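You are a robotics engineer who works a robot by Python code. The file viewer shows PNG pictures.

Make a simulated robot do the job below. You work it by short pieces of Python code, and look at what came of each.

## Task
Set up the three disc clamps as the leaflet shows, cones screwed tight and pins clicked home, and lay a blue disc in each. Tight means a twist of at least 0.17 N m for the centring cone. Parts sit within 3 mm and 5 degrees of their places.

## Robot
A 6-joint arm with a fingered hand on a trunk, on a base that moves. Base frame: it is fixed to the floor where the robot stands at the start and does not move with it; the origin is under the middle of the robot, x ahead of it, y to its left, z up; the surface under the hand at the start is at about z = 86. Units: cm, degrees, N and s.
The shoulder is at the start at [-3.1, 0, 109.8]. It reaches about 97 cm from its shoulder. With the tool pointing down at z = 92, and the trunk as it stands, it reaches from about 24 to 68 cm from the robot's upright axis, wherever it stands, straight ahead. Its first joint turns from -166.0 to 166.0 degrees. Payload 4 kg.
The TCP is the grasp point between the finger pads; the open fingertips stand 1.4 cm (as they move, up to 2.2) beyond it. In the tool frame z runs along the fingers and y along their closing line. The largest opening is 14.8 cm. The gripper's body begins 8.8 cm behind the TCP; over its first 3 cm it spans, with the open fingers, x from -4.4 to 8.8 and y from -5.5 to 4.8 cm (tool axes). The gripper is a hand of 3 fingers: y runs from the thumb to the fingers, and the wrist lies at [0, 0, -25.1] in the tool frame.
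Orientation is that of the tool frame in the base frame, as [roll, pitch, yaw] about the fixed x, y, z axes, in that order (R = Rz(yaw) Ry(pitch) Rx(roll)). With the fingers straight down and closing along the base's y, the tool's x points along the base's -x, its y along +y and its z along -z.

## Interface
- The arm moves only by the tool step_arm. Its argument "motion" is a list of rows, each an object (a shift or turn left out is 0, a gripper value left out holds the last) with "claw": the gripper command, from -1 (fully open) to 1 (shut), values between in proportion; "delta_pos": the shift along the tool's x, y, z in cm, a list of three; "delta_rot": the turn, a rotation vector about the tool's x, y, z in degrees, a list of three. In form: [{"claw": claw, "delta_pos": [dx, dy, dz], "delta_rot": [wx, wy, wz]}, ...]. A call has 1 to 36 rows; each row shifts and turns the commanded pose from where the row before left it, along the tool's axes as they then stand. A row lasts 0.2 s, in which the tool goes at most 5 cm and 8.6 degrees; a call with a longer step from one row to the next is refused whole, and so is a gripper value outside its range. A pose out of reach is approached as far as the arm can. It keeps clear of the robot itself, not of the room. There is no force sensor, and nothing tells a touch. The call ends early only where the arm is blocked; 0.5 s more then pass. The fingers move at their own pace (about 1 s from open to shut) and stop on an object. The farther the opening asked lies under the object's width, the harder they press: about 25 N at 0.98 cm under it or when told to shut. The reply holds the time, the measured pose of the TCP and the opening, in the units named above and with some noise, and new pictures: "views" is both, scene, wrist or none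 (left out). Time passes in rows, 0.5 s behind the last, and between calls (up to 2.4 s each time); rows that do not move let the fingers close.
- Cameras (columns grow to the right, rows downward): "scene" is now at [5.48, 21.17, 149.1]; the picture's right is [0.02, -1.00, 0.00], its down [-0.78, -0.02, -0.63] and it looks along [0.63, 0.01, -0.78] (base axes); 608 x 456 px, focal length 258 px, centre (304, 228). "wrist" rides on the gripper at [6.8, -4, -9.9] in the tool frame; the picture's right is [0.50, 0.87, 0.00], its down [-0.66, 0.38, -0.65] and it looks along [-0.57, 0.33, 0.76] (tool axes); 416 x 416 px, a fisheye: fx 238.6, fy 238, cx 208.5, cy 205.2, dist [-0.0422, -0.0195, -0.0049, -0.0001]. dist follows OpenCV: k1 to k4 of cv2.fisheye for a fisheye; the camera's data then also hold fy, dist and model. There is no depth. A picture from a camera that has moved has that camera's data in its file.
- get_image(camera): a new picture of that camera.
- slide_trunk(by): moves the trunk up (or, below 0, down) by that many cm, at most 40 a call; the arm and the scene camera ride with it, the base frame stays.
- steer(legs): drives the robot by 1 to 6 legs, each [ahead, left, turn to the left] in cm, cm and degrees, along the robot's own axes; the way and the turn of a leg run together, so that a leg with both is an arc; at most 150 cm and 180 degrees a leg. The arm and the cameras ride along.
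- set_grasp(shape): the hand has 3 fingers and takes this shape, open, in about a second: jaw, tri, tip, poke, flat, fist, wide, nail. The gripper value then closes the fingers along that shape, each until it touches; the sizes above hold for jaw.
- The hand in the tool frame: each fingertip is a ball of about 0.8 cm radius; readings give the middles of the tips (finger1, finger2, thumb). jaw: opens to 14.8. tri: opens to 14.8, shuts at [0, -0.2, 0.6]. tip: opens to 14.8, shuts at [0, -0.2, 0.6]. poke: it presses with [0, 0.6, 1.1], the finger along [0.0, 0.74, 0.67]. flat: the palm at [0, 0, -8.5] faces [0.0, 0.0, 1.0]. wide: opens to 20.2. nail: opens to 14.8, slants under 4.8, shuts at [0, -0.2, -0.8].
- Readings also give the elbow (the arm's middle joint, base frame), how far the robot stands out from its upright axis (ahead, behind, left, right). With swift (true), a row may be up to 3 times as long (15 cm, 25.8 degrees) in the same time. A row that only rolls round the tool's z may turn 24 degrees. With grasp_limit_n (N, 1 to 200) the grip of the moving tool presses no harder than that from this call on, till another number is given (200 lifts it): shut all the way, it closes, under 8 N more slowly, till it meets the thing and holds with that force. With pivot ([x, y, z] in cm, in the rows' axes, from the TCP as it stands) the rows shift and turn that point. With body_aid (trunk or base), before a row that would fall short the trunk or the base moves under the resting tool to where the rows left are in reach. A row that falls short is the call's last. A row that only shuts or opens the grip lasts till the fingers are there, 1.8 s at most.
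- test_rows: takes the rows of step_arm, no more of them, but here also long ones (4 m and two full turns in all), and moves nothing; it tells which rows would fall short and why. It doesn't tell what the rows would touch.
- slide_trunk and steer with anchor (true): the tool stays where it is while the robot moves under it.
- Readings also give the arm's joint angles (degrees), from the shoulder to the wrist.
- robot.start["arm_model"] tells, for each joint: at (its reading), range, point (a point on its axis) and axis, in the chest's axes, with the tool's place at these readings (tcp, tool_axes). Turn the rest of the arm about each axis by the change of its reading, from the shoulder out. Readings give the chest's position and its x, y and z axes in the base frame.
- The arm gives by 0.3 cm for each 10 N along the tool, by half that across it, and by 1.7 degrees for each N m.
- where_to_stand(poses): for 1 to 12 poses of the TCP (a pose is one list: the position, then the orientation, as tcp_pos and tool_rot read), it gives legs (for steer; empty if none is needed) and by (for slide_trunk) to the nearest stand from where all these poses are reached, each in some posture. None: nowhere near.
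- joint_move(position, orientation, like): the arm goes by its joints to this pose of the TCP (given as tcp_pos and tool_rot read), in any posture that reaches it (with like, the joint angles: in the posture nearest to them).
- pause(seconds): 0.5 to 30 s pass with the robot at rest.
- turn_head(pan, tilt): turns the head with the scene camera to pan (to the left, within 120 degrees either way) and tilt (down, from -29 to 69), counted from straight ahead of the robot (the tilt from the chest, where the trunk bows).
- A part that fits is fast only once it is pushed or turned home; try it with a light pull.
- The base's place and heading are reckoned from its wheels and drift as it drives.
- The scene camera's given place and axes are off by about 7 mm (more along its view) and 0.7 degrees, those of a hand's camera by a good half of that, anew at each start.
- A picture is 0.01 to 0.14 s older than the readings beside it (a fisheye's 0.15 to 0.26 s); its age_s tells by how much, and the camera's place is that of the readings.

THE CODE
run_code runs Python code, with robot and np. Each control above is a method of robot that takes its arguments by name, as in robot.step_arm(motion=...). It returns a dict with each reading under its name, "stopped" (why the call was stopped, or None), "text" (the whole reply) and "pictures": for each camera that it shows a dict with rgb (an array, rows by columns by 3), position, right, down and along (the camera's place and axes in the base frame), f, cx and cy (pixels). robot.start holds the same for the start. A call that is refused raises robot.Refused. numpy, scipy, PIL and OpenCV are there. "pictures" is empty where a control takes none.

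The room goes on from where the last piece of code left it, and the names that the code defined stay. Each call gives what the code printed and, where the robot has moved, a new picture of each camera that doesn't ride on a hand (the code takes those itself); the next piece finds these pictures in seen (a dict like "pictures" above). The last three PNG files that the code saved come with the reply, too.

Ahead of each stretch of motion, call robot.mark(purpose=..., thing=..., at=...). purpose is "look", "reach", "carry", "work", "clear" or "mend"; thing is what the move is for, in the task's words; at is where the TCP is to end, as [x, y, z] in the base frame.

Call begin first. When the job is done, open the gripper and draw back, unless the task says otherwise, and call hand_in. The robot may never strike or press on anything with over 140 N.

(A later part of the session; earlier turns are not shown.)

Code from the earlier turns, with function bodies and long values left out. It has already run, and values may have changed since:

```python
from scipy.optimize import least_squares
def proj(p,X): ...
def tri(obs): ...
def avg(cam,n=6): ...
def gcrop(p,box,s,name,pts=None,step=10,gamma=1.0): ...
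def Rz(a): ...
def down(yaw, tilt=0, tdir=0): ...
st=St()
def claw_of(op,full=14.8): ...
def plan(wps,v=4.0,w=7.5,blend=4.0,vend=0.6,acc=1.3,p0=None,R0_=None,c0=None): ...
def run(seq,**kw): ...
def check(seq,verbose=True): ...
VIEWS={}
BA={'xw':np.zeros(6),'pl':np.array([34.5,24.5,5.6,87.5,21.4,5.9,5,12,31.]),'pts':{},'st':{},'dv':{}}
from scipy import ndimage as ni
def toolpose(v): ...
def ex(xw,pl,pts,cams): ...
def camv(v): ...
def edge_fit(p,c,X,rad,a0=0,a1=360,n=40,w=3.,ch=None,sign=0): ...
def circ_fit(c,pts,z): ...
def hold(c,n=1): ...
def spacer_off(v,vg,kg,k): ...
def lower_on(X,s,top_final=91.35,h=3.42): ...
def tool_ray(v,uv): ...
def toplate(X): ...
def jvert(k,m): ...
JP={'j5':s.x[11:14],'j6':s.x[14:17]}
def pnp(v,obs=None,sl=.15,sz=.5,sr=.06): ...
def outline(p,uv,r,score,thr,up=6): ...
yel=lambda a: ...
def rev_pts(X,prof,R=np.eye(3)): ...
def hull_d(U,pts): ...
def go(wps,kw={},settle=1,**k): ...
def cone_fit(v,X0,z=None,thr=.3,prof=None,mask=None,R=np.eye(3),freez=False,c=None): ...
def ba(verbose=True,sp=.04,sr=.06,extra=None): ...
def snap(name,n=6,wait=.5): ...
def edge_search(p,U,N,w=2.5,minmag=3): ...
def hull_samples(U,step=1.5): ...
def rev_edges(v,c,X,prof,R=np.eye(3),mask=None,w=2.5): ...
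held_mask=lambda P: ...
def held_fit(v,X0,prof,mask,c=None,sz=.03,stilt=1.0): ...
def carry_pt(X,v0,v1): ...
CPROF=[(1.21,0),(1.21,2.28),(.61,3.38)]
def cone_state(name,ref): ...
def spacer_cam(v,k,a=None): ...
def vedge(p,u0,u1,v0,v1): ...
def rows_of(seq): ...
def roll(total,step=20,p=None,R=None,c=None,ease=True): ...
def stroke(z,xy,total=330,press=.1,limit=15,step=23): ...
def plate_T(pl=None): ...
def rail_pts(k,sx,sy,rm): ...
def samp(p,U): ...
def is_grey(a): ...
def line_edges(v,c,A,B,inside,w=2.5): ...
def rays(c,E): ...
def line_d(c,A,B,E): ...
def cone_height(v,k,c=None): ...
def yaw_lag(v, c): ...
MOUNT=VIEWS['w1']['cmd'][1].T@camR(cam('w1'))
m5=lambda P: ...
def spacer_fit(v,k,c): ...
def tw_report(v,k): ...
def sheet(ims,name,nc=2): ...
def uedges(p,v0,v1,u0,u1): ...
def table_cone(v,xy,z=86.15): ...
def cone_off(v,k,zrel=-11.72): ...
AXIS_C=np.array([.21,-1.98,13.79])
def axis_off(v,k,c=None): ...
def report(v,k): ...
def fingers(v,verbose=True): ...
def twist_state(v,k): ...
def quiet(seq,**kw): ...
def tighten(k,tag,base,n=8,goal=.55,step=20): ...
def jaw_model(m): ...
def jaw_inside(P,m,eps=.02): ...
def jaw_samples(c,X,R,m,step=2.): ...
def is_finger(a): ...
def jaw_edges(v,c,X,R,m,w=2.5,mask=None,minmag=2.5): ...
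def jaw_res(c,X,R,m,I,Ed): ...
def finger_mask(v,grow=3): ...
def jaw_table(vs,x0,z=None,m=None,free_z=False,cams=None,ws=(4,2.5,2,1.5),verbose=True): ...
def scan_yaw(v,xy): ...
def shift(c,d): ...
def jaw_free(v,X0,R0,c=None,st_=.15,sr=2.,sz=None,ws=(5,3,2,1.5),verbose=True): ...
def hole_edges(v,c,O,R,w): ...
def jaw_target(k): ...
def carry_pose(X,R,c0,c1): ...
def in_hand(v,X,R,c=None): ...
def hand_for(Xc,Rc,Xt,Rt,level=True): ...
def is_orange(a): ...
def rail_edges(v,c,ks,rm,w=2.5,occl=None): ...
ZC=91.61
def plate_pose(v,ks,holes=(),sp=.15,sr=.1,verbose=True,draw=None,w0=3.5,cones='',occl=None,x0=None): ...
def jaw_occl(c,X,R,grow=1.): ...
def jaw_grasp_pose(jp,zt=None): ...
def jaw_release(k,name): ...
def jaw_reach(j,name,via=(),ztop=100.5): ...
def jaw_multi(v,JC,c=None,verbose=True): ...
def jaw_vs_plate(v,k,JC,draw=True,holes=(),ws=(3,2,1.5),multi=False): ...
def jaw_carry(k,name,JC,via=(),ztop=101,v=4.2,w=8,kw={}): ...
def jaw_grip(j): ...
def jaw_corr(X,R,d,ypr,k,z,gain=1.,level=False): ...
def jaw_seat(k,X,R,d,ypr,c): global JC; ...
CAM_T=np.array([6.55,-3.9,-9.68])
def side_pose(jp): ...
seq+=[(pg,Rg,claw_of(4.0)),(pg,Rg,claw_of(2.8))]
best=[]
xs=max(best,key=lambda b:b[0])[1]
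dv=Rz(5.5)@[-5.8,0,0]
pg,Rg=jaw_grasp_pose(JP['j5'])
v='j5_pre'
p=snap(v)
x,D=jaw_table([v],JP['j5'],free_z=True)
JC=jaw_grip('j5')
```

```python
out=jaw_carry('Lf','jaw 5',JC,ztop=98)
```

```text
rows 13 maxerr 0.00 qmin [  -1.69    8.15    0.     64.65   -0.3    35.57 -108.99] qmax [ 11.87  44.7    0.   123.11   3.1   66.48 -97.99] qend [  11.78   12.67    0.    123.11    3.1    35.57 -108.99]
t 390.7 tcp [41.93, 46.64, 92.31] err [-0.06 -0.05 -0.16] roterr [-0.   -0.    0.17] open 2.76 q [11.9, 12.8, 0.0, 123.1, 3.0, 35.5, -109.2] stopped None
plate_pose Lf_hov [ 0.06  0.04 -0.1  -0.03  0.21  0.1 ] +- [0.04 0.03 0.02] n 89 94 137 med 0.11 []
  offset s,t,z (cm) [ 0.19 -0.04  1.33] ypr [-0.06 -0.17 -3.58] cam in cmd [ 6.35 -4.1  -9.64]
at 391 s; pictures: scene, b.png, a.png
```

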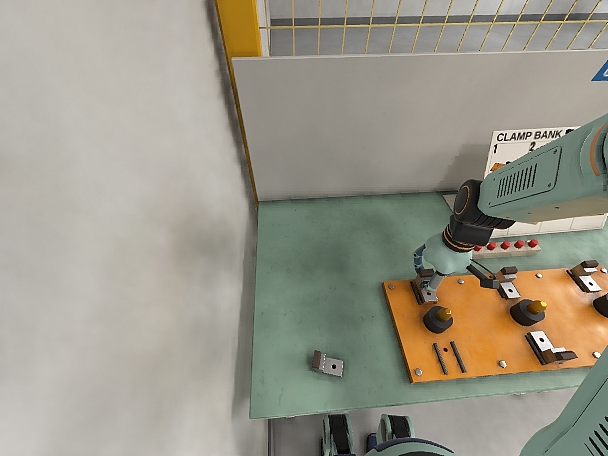

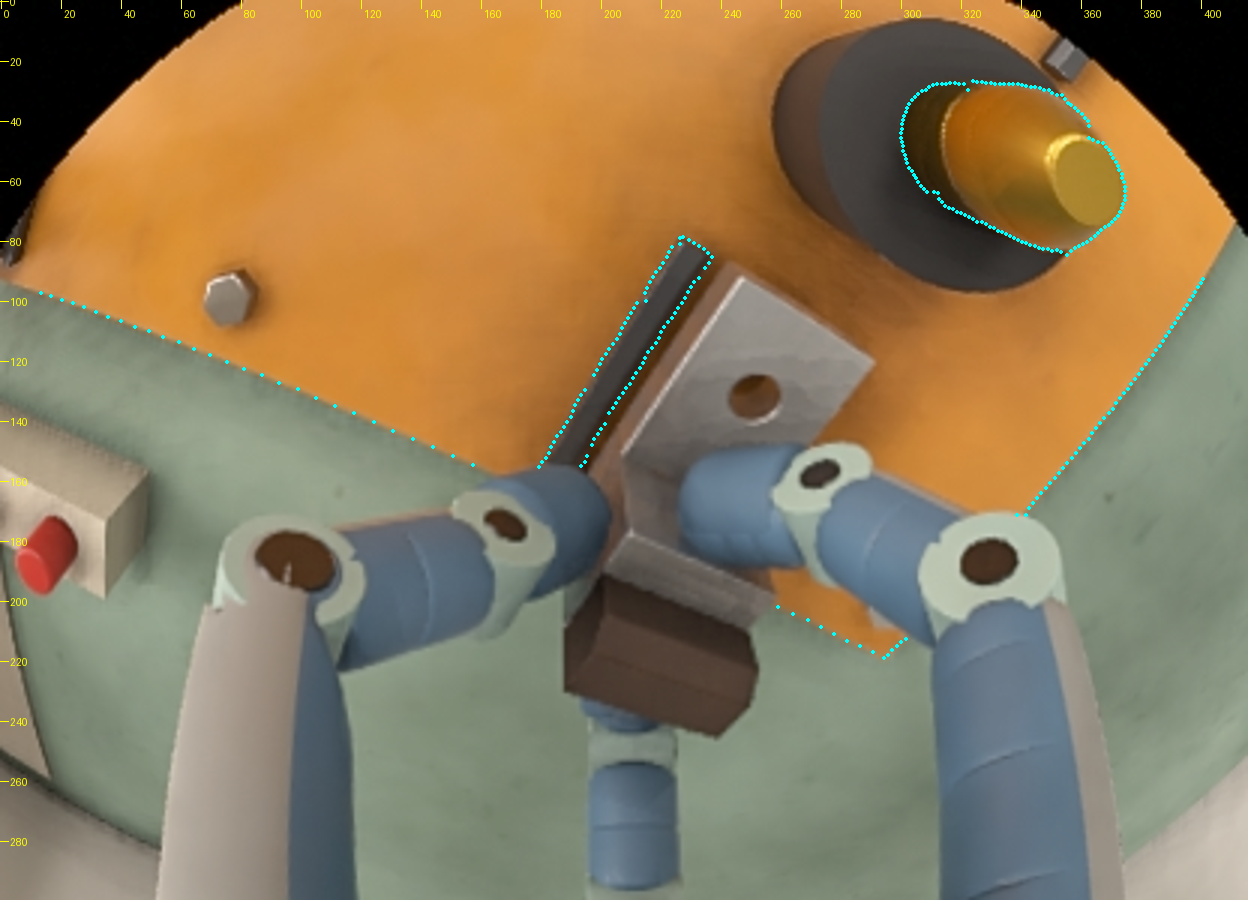

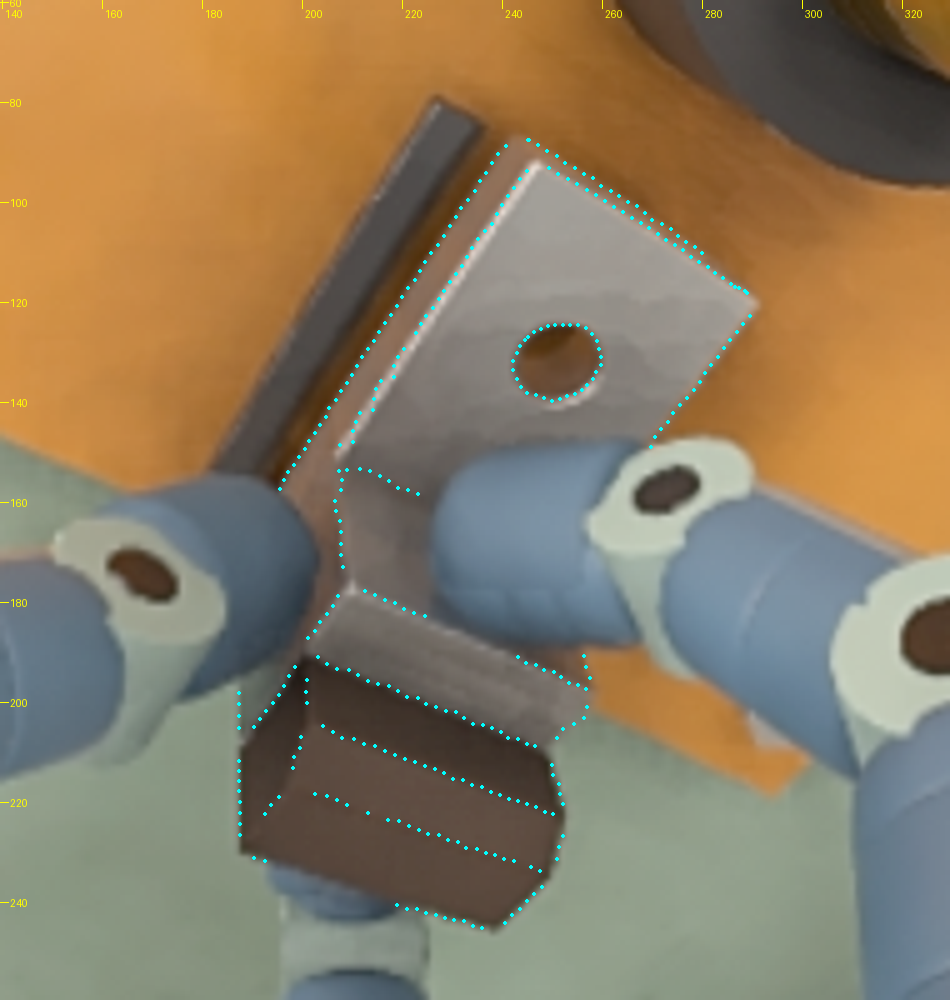

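```python
out=jaw_seat('Lf',*out)
```

```text
plate_pose Lf_lo [ 0.16 -0.   -0.11 -0.    0.32 -0.03] +- [0.03 0.03 0.02] n 62 91 154 med 0.11 []
  offset s,t,z (cm) [-0.07  0.05  0.53] ypr [ 0.05 -0.27  0.11] cam in cmd [ 6.48 -4.05 -9.59]
plate_pose Lf_seat [ 0.19 -0.01 -0.07  0.01  0.31  0.  ] +- [0.03 0.02 0.02] n 60 90 127 med 0.11 []
  offset s,t,z (cm) [ 0.05  0.03 -0.01] ypr [0.64 0.22 1.7 ] cam in cmd [ 6.39 -4.08 -9.64]
at 394 s; pictures: scene, b.png, a.png
```

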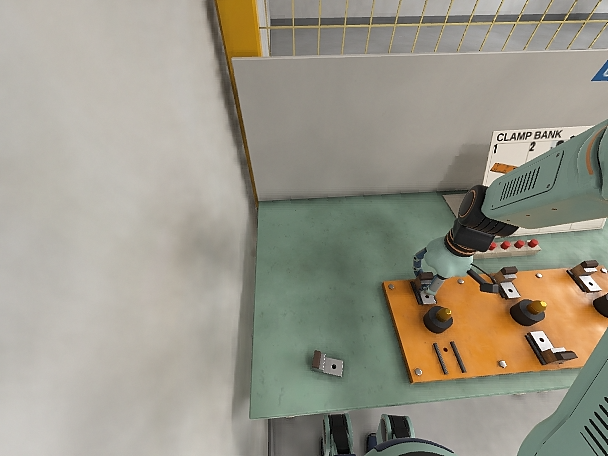

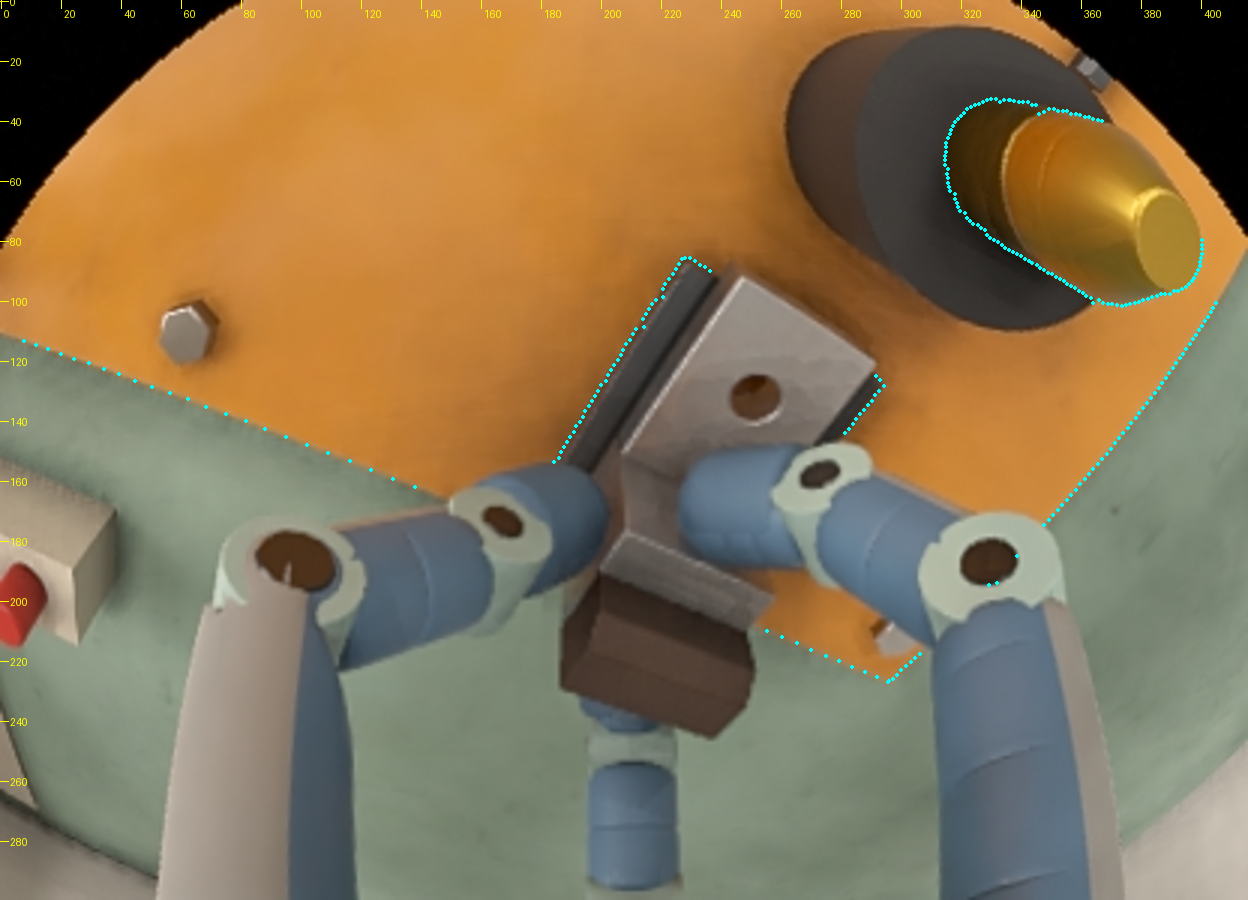

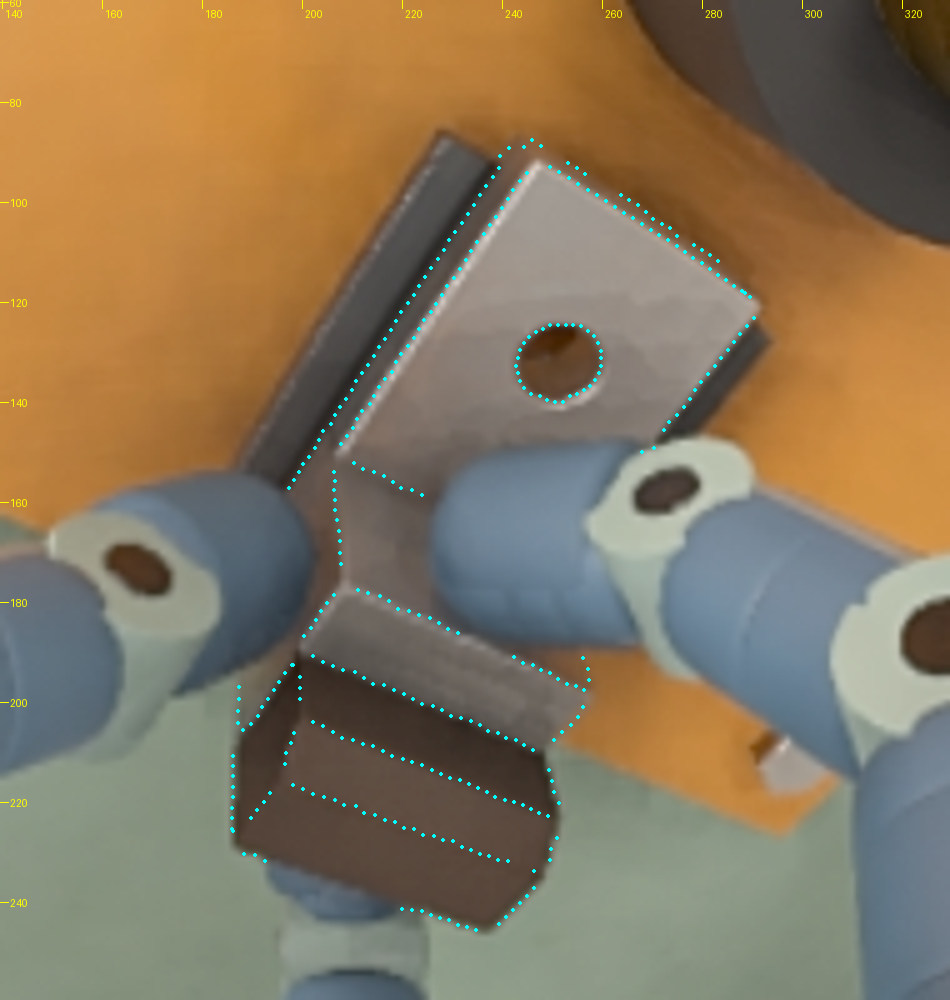

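```python
jaw_release('Lf','jaw 5')
go([(np.r_[st.p[:2],97],None,None),(np.r_[st.p[:2]+[0,1.5],102],down(12),None)],v=3,settle=0)
p=snap('Lf_up');S1=avg('scene',6)
print(st.r['text'])
gcrop(p,(0,0,416,416),3,'b.png',gamma=.8,step=20)
ims=[gcrop(VIEWS[v],(0,100,416,416),2,None,gamma=.9,step=20) for v in ['leaf','Mf_hov','Mf_rel','Mc_hi']]
sheet(ims,'c.png',2)
```

```text
plate_pose Lf_rel [ 0.06 -0.09 -0.08 -0.03  0.17  0.07] +- [0.04 0.02 0.02] n 60 90 124 med 0.12 []
  offset s,t,z (cm) [0.05 0.03 0.  ] ypr [0.39 0.14 1.55] cam in cmd [ 6.4  -4.06 -9.57]
rows 6 maxerr 0.00 qmin [  10.28    2.25    0.    118.28    2.04   36.81 -115.46] qmax [  14.08   13.41    0.    122.49    8.42   50.76 -113.46] qend [  10.28    2.25    0.    118.28    2.04   50.76 -113.46]
t 396.6 tcp [41.69, 47.95, 101.75] err [-0.2  -0.05 -0.25] roterr [-0.02  0.1   0.  ] open 4.55 q [10.3, 2.2, 0.0, 118.6, 2.0, 50.6, -113.4] stopped None
clock: 397.1
tcp_pos: [41.69, 47.92, 101.74]
tool_rot: [-180.0, -0.1, -168.1]
opening: 4.55
shape: jaw
fingertips: [[2.62, 1.51, 0.6], [-2.76, 1.5, 0.62], [0.0, -3.03, 0.62]]
joint angles: [10.4, 2.3, 0.0, 118.5, 2.0, 50.6, -113.5]
elbow: [13.65, 53.74, 145.59]
trunk travel left (down, up): [-25.0, 6.7]
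robot x, y, heading: [5.59, 54.96, 0.4]
stands out: [42.1, 29.3, 33.3, 26.0]
chest position: [-0.55, 54.61, 110.43]
chest axes: [[0.988, -0.0001, -0.1542], [0.0001, 1.0, 0.0], [0.1542, 0.0, 0.988]]
head pan, tilt: [1.2, 51.1]
at 397 s; pictures: scene, a.png, b.png, c.png
```

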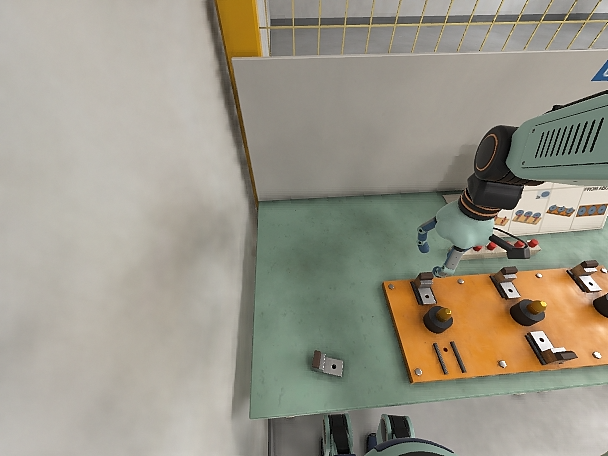

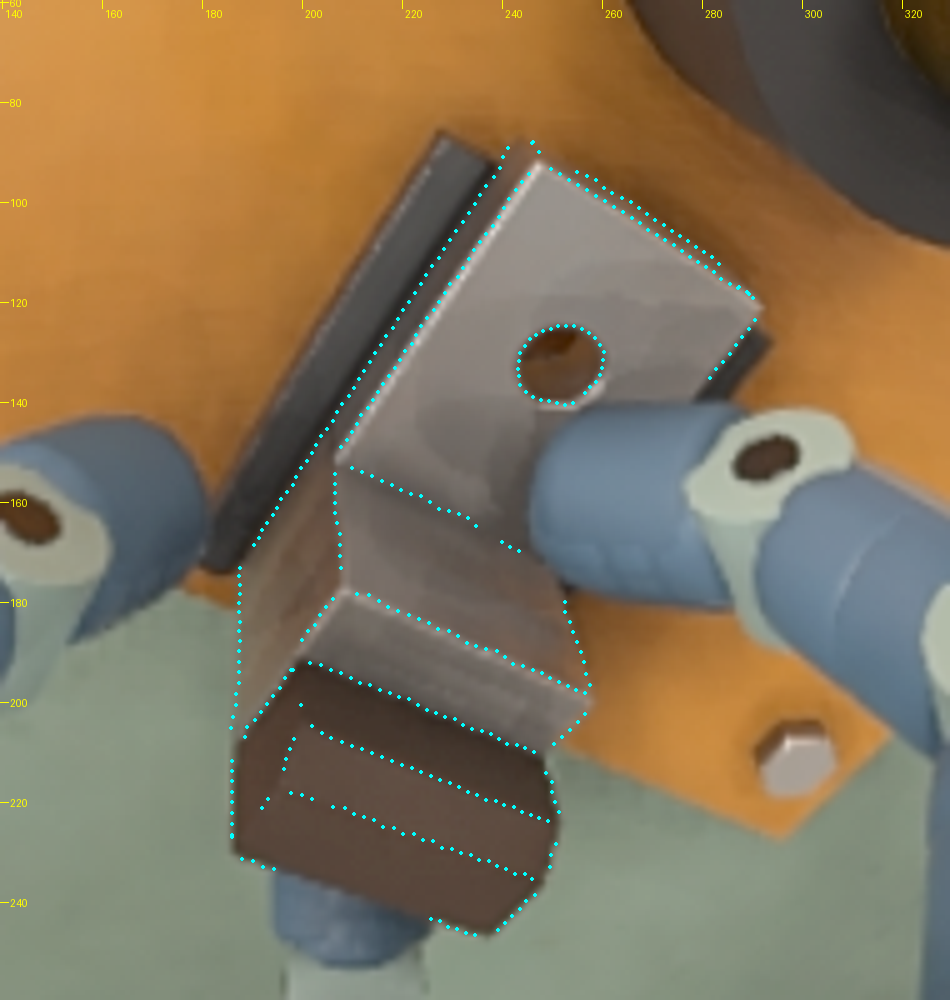

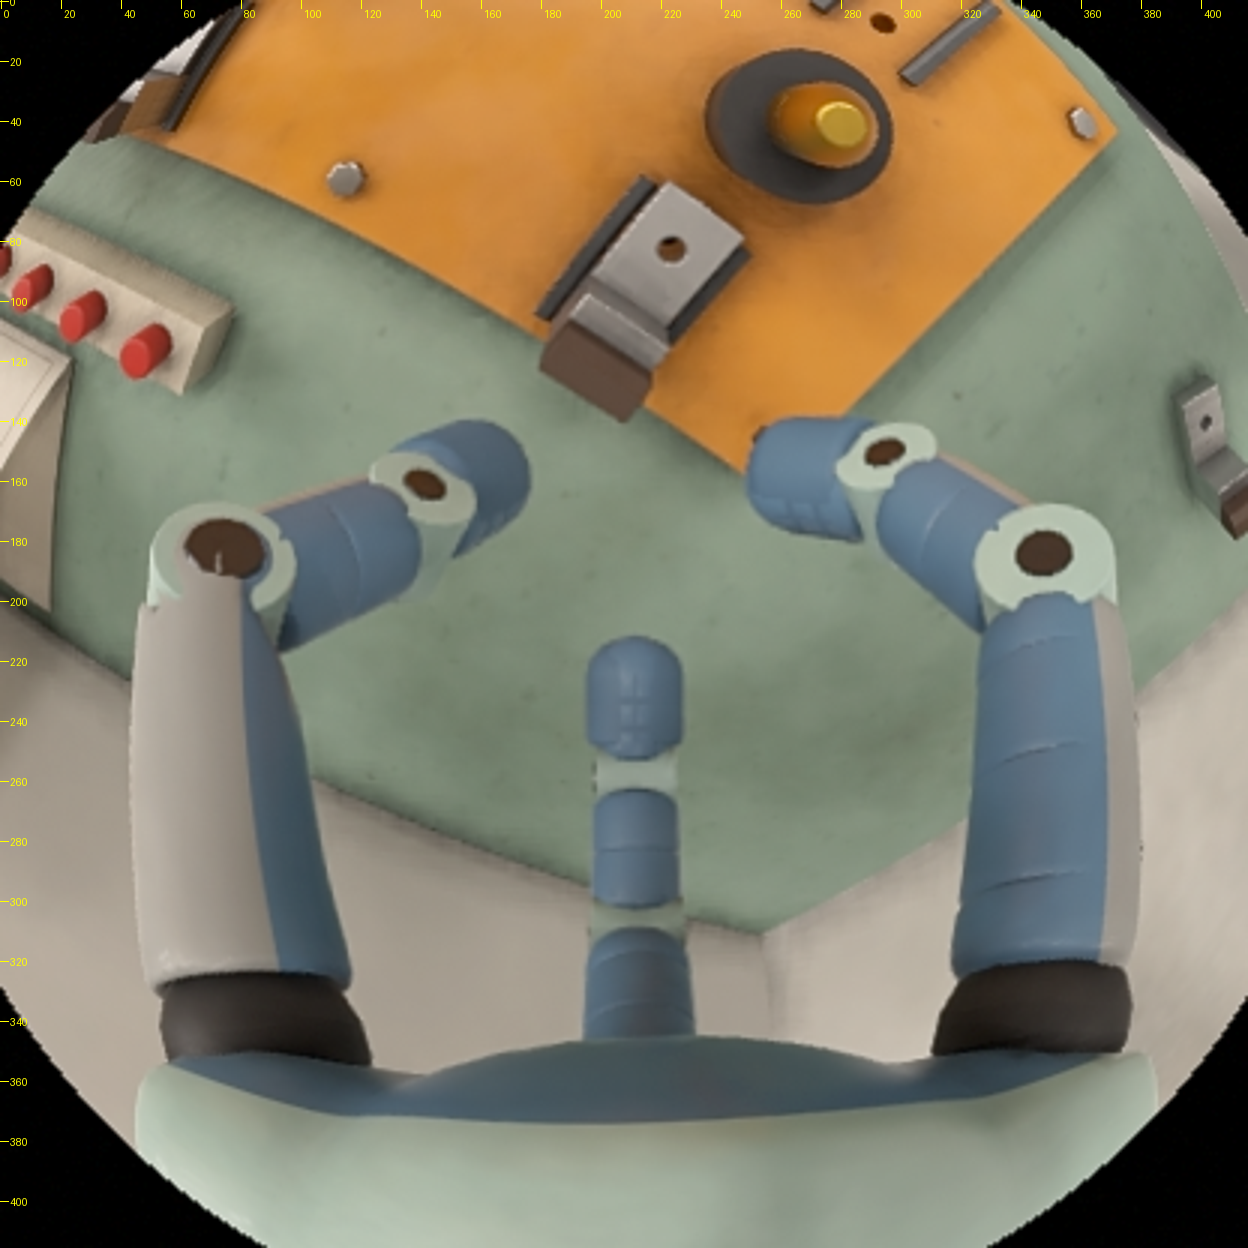

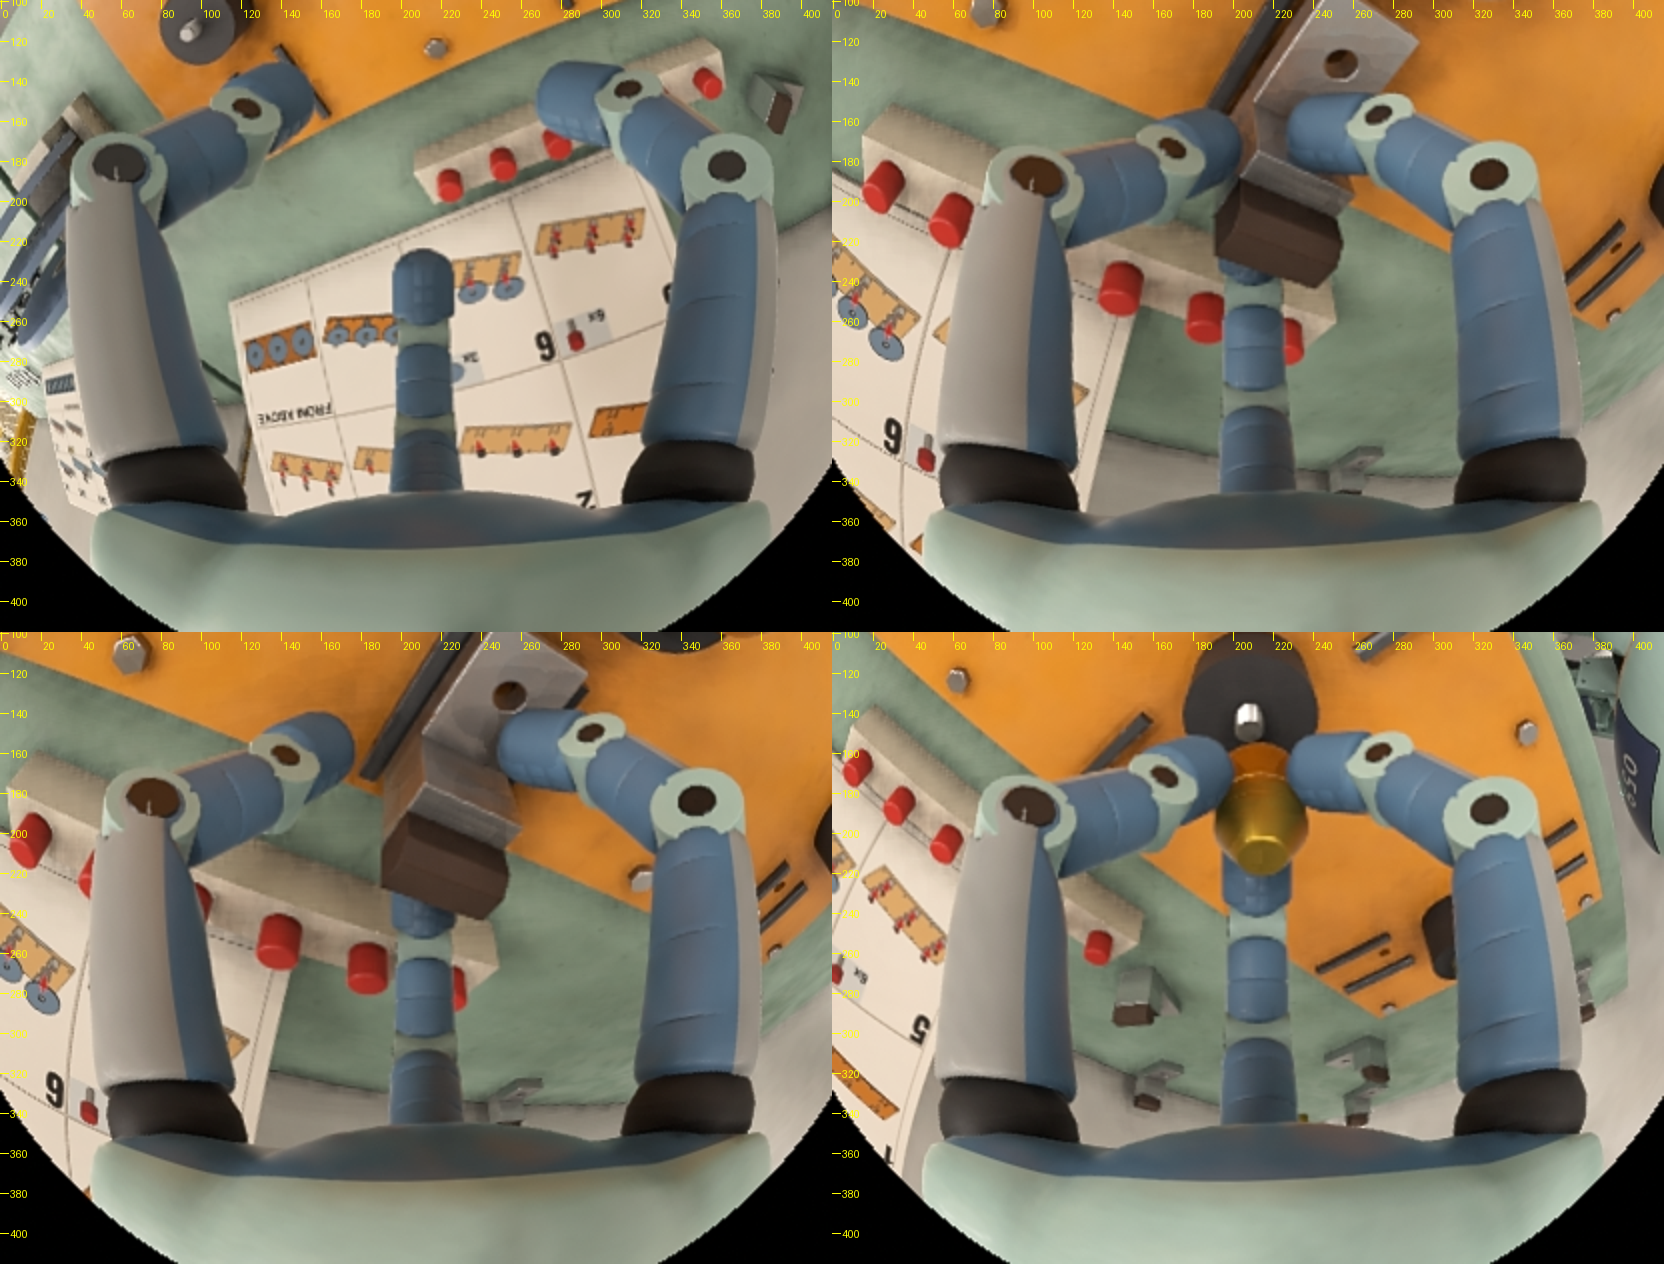

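```python
def redscore(a): return (a[...,0]-1.0*np.maximum(a[...,1],a[...,2]))/(a.sum(-1)+20)
def red_mask(v):
    a=VIEWS[v]['rgb'].astype(float);return (a[...,0]>2.0*a[...,1])&(a[...,2]>.6*a[...,1])&(a[...,0]>60)
def pin_init(i): return np.array([53.2,33.])+(np.array([55,12.7])-[53.2,33.])*i/5
PV=['leaf','Mf_hov','Mf_lo','Mf_seat','Mf_rel','Mc_hi','Lf_up','Lf_hov','Rf_hov','Rf_seat','Rc_hi','M_lo','j6_pre','j6_grasp','Mc_lo']
PC={v:camv(v) for v in PV}
obs={i:[] for i in range(6)}
for v in PV:
    m=ni.binary_opening(red_mask(v));lab,n=ni.label(m)
    cs=np.array(ni.center_of_mass(m,lab,range(1,n+1)))[:,::-1] if n else np.zeros((0,2));ar=ni.sum(m,lab,range(1,n+1))
    for i in range(6):
        X=np.r_[pin_init(i),90];u=proj(PC[v],X);dist=np.linalg.norm(X-PC[v]['position'])
        if not n: continue
        d=np.linalg.norm(cs-u,axis=1);k=np.argmin(d);ea=(238/dist)**2*3.0
        if d[k]<238/dist*1.6 and ar[k]>.55*ea: obs[i].append((v,cs[k],ar[k]/ea))
PIN=[]
for i in range(6):
    X,res=tri([(PC[v],u) for v,u,a in obs[i]]);PIN.append(X);print(i,X,toplate(X),[(o[0],round(o[2],2),r.tolist()) for o,r in zip(obs[i],res)])
```

```text
0 [52.57 33.07 89.64] [18.5   6.03 89.64] [('leaf', np.float64(1.06), [-0.1, 0.9]), ('Mc_hi', np.float64(1.05), [1.3, -1.0]), ('Lf_up', np.float64(1.0), [-0.3, 0.3]), ('Lf_hov', np.float64(1.01), [0.8, -0.3]), ('Rc_hi', np.float64(0.95), [-0.4, 0.4]), ('M_lo', np.float64(0.93), [-0.5, -0.7]), ('j6_pre', np.float64(0.81), [-1.1, 1.8]), ('j6_grasp', np.float64(0.69), [1.5, 0.6]), ('Mc_lo', np.float64(1.09), [0.6, 0.1])]
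1 [52.97 29.1  89.61] [18.51  2.04 89.61] [('Mf_hov', np.float64(1.06), [2.2, -0.6]), ('Mf_lo', np.float64(1.11), [0.5, -0.8]), ('Mf_seat', np.float64(1.09), [-0.8, 0.3]), ('Mf_rel', np.float64(1.11), [-0.7, 0.3]), ('Lf_up', np.float64(0.95), [-0.3, 0.4]), ('Rc_hi', np.float64(1.03), [-0.4, 0.3]), ('M_lo', np.float64(1.02), [-0.6, -1.0]), ('j6_pre', np.float64(0.64), [-0.6, 2.1]), ('j6_grasp', np.float64(0.65), [0.9, -0.9])]
2 [53.45 25.13 89.56] [18.61 -1.97 89.56] [('Mf_hov', np.float64(1.13), [1.4, -0.7]), ('Mf_lo', np.float64(1.13), [0.3, -0.5]), ('Mf_seat', np.float64(1.13), [-1.1, 0.5]), ('Mf_rel', np.float64(1.12), [-1.1, 0.4]), ('Lf_up', np.float64(0.8), [-0.0, 0.6]), ('Rf_hov', np.float64(0.82), [-1.1, -1.1]), ('Rf_seat', np.float64(0.6), [2.3, 0.4]), ('Rc_hi', np.float64(0.97), [-0.6, 0.0]), ('M_lo', np.float64(1.01), [-0.3, -1.2]), ('j6_pre', np.float64(0.65), [0.4, 1.4])]
3 [53.83 21.14 89.63] [18.6  -5.97 89.63] [('leaf', np.float64(0.82), [0.1, -0.4]), ('Mc_hi', np.float64(1.07), [1.0, -0.4]), ('Rf_hov', np.float64(0.99), [-2.0, -1.0]), ('Rf_seat', np.float64(1.01), [0.5, 0.3]), ('j6_pre', np.float64(0.57), [-0.1, 1.6]), ('Mc_lo', np.float64(1.1), [0.6, 1.0])]
4 [54.11 17.1  89.74] [ 18.5  -10.02  89.74] [('leaf', np.float64(1.07), [-0.4, 1.0]), ('Mf_hov', np.float64(1.06), [0.3, 0.2]), ('Mf_lo', np.float64(1.11), [-0.6, 0.7]), ('Mf_seat', np.float64(1.1), [-2.0, 1.5]), ('Mc_hi', np.float64(1.03), [0.3, -0.4]), ('Rf_hov', np.float64(1.06), [-1.5, -0.6]), ('Rf_seat', np.float64(1.0), [1.1, 0.7]), ('Rc_hi', np.float64(0.95), [0.4, 1.1]), ('j6_pre', np.float64(0.57), [-0.6, 1.4]), ('j6_grasp', np.float64(0.65), [-1.4, -4.9]), ('Mc_lo', np.float64(1.05), [0.0, 0.8])]
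5 [54.43 13.21 89.64] [ 18.44 -13.92  89.64] [('leaf', np.float64(1.02), [-0.1, 0.1]), ('Mf_hov', np.float64(1.02), [1.0, -0.8]), ('Mf_lo', np.float64(1.04), [0.5, -0.3]), ('Mf_seat', np.float64(1.01), [-0.7, 0.3]), ('Mf_rel', np.float64(1.01), [-0.7, 0.3]), ('Mc_hi', np.float64(0.99), [1.2, -0.7]), ('Rf_hov', np.float64(0.87), [-2.2, -1.5]), ('Rf_seat', np.float64(0.96), [1.6, 0.0]), ('Rc_hi', np.float64(1.06), [0.4, 0.5]), ('j6_grasp', np.float64(0.82), [0.9, 1.8]), ('Mc_lo', np.float64(0.83), [0.2, 0.4])]
at 397 s; pictures: none, as the robot has not moved
```

```python
def fromplate(L,pl=None):
    pl=BA['pl'] if pl is None else pl
    return Rz(pl[2])@np.array(L,float)+[pl[0],pl[1],0]
def pinprof(r,z0,z1,ch=.08): return [(r,z0),(r,z1-ch),(r-ch,z1)]
def red_edges(v,c,X,prof,R=np.eye(3),w=2.5):
    P,N=hull_samples(proj(c,rev_pts(X,prof,R)));m=red_mask(v);fm=finger_mask(v,2)
    I=np.clip((P-N*2.5).round().astype(int),0,415);ok=m[I[:,1],I[:,0]]&fm(P+N*2)
    if ok.sum()<8: return np.zeros((0,2))
    E,ok2=edge_search(VIEWS[v],P[ok],N[ok],w);return E[ok2]
use=[(v,i) for i in range(6) for v,u,a in obs[i] if .93<a<1.2]
x=np.r_[18.53,6.03,.8,88.7,90.5,np.zeros(3*len(PV))]
def mk(x,v,i):
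    k=PV.index(v);return fromplate([x[0],x[1]-4*i,0])+x[5+3*k:8+3*k],pinprof(x[2],x[3],x[4])
for it in range(4):
    EE=[(v,i,red_edges(v,PC[v],*mk(x,v,i))) for v,i in use];EE=[e for e in EE if len(e[2])>10]
    s=least_squares(lambda x:np.concatenate([hull_d(proj(PC[v],rev_pts(*mk(x,v,i))),E)/.8 for v,i,E in EE]+[x[5:]/.1]),x,loss='cauchy',f_scale=.6);x=s.x
    print(x[:5],np.median(np.abs(s.fun))*.8)
ims=[]
for v in ['Mf_seat','leaf']:
    ims.append(gcrop(VIEWS[v],(0,140,300,300) if v!='leaf' else (116,110,416,270),5,None,pts=np.vstack([hull_samples(proj(PC[v],rev_pts(*mk(x,v,i))))[0] for i in range(6)]),step=20))
sheet(ims,'a.png',1)
gcrop(VIEWS['leaf'],(230,180,370,320),8,'b.png',step=20)
```

```text
[18.47  6.02  0.86 88.82 90.48] 0.11054965212878187
[18.47  6.02  0.86 88.82 90.48] 0.11092513122391523
[18.47  6.02  0.86 88.82 90.49] 0.11160207008623502
[18.47  6.02  0.86 88.82 90.49] 0.1116837490750413
at 397 s; pictures: a.png, b.png
```

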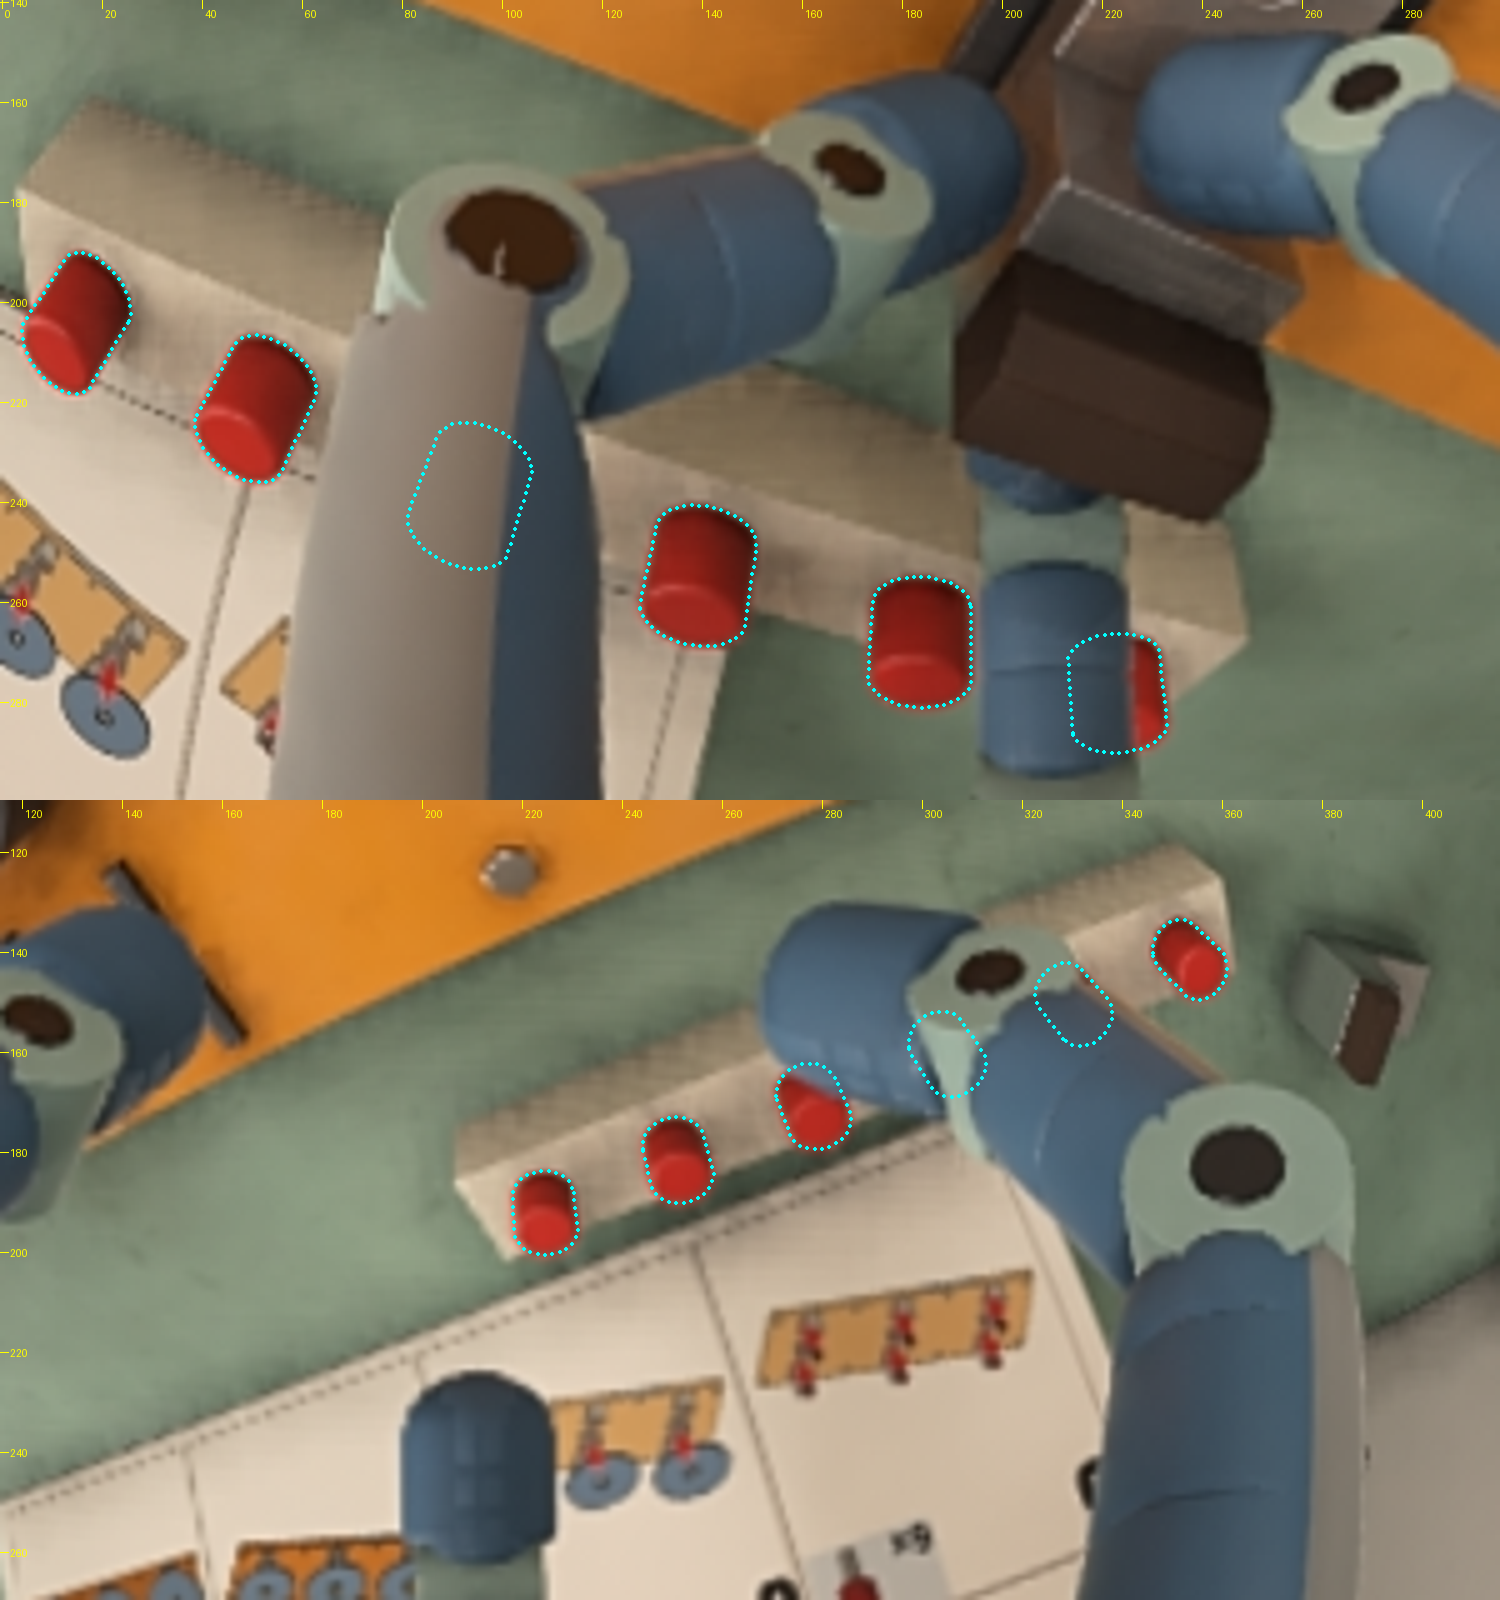

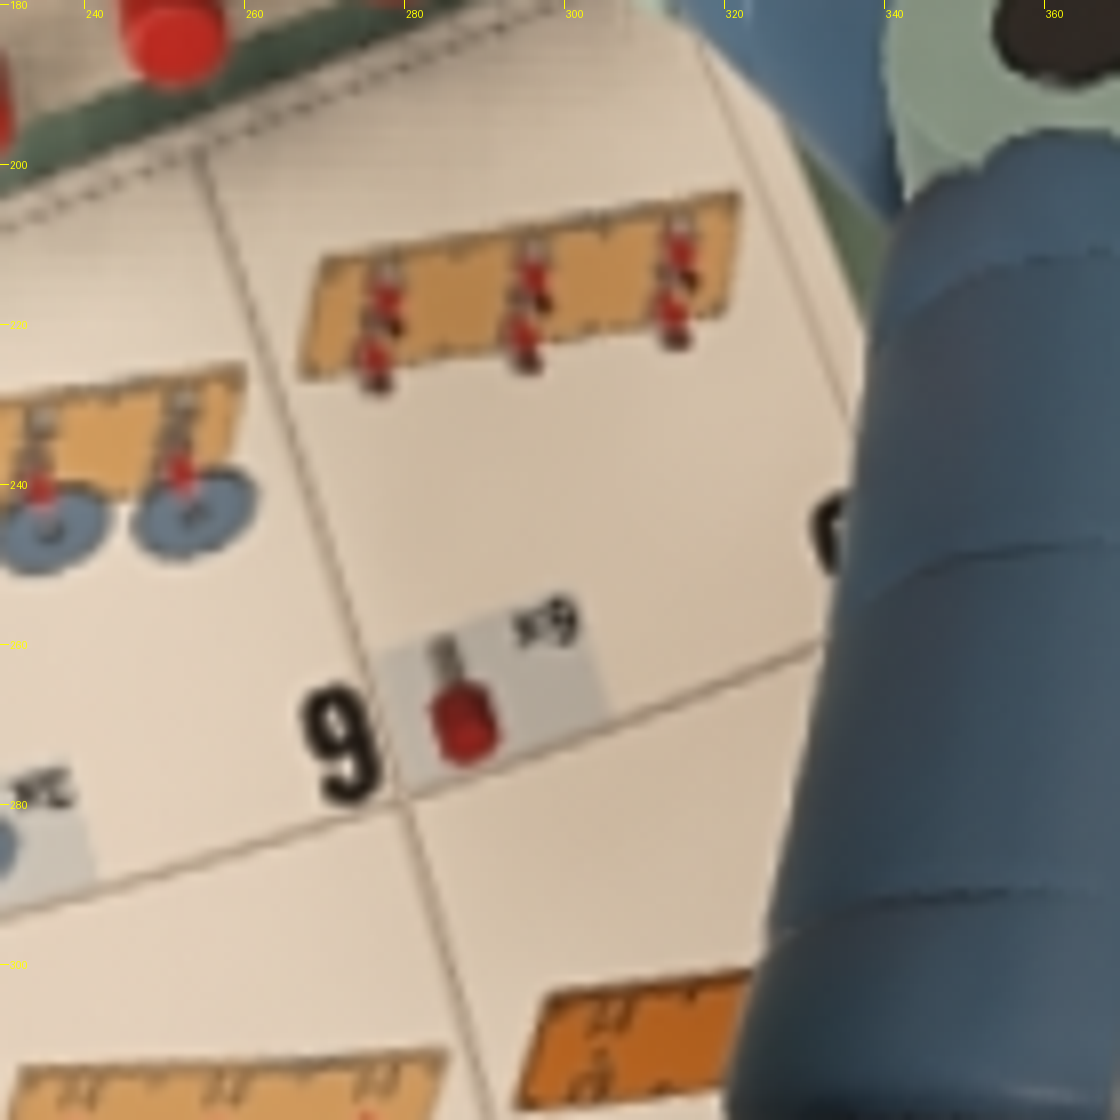

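```python
PINL=[np.array([18.48,6.02-4*i,0]) for i in range(6)];PH=(.87,88.82,90.49)
for v in ['Mc_hi','Lf_up','Rf_seat','Mw0','c2_grasp','Mz']:
    print(v,VIEWS[v]['tips'].tolist())
gcrop(VIEWS['Mc_hi'],(50,120,390,370),4,'a.png',step=10)
gcrop(VIEWS['Lf_up'],(30,120,390,370),4,'b.png',step=10)
gcrop(S1,(390,170,550,310),8,'c.png',step=10)
print(CAM_T,MOUNT,AXIS_C,CPROF,ZC)
```

```text
Mc_hi [[1.49, 0.89, 0.45], [-1.52, 0.94, 0.38], [-0.14, -1.63, 0.38]]
Lf_up [[2.62, 1.51, 0.6], [-2.76, 1.5, 0.62], [0.0, -3.03, 0.62]]
Rf_seat [[1.62, 0.86, 0.31], [-1.55, 0.72, 0.34], [-0.06, -1.25, 0.2]]
Mw0 [[1.5, 0.88, 0.5], [-1.54, 0.94, 0.45], [-0.05, -1.7, 0.51]]
c2_grasp [[1.49, 0.89, 0.45], [-1.52, 0.94, 0.38], [-0.14, -1.63, 0.38]]
Mz [[1.43, 0.73, 0.4], [-1.46, 0.97, 0.53], [0.03, -1.68, 0.51]]
[ 6.55 -3.9  -9.68] [[ 0.5  -0.66 -0.56]
 [ 0.87  0.38  0.33]
 [-0.   -0.65  0.76]] [ 0.21 -1.98 13.79] [(1.21, 0), (1.21, 2.28), (0.61, 3.38)] 91.61
at 397 s; pictures: a.png, b.png, c.png
```

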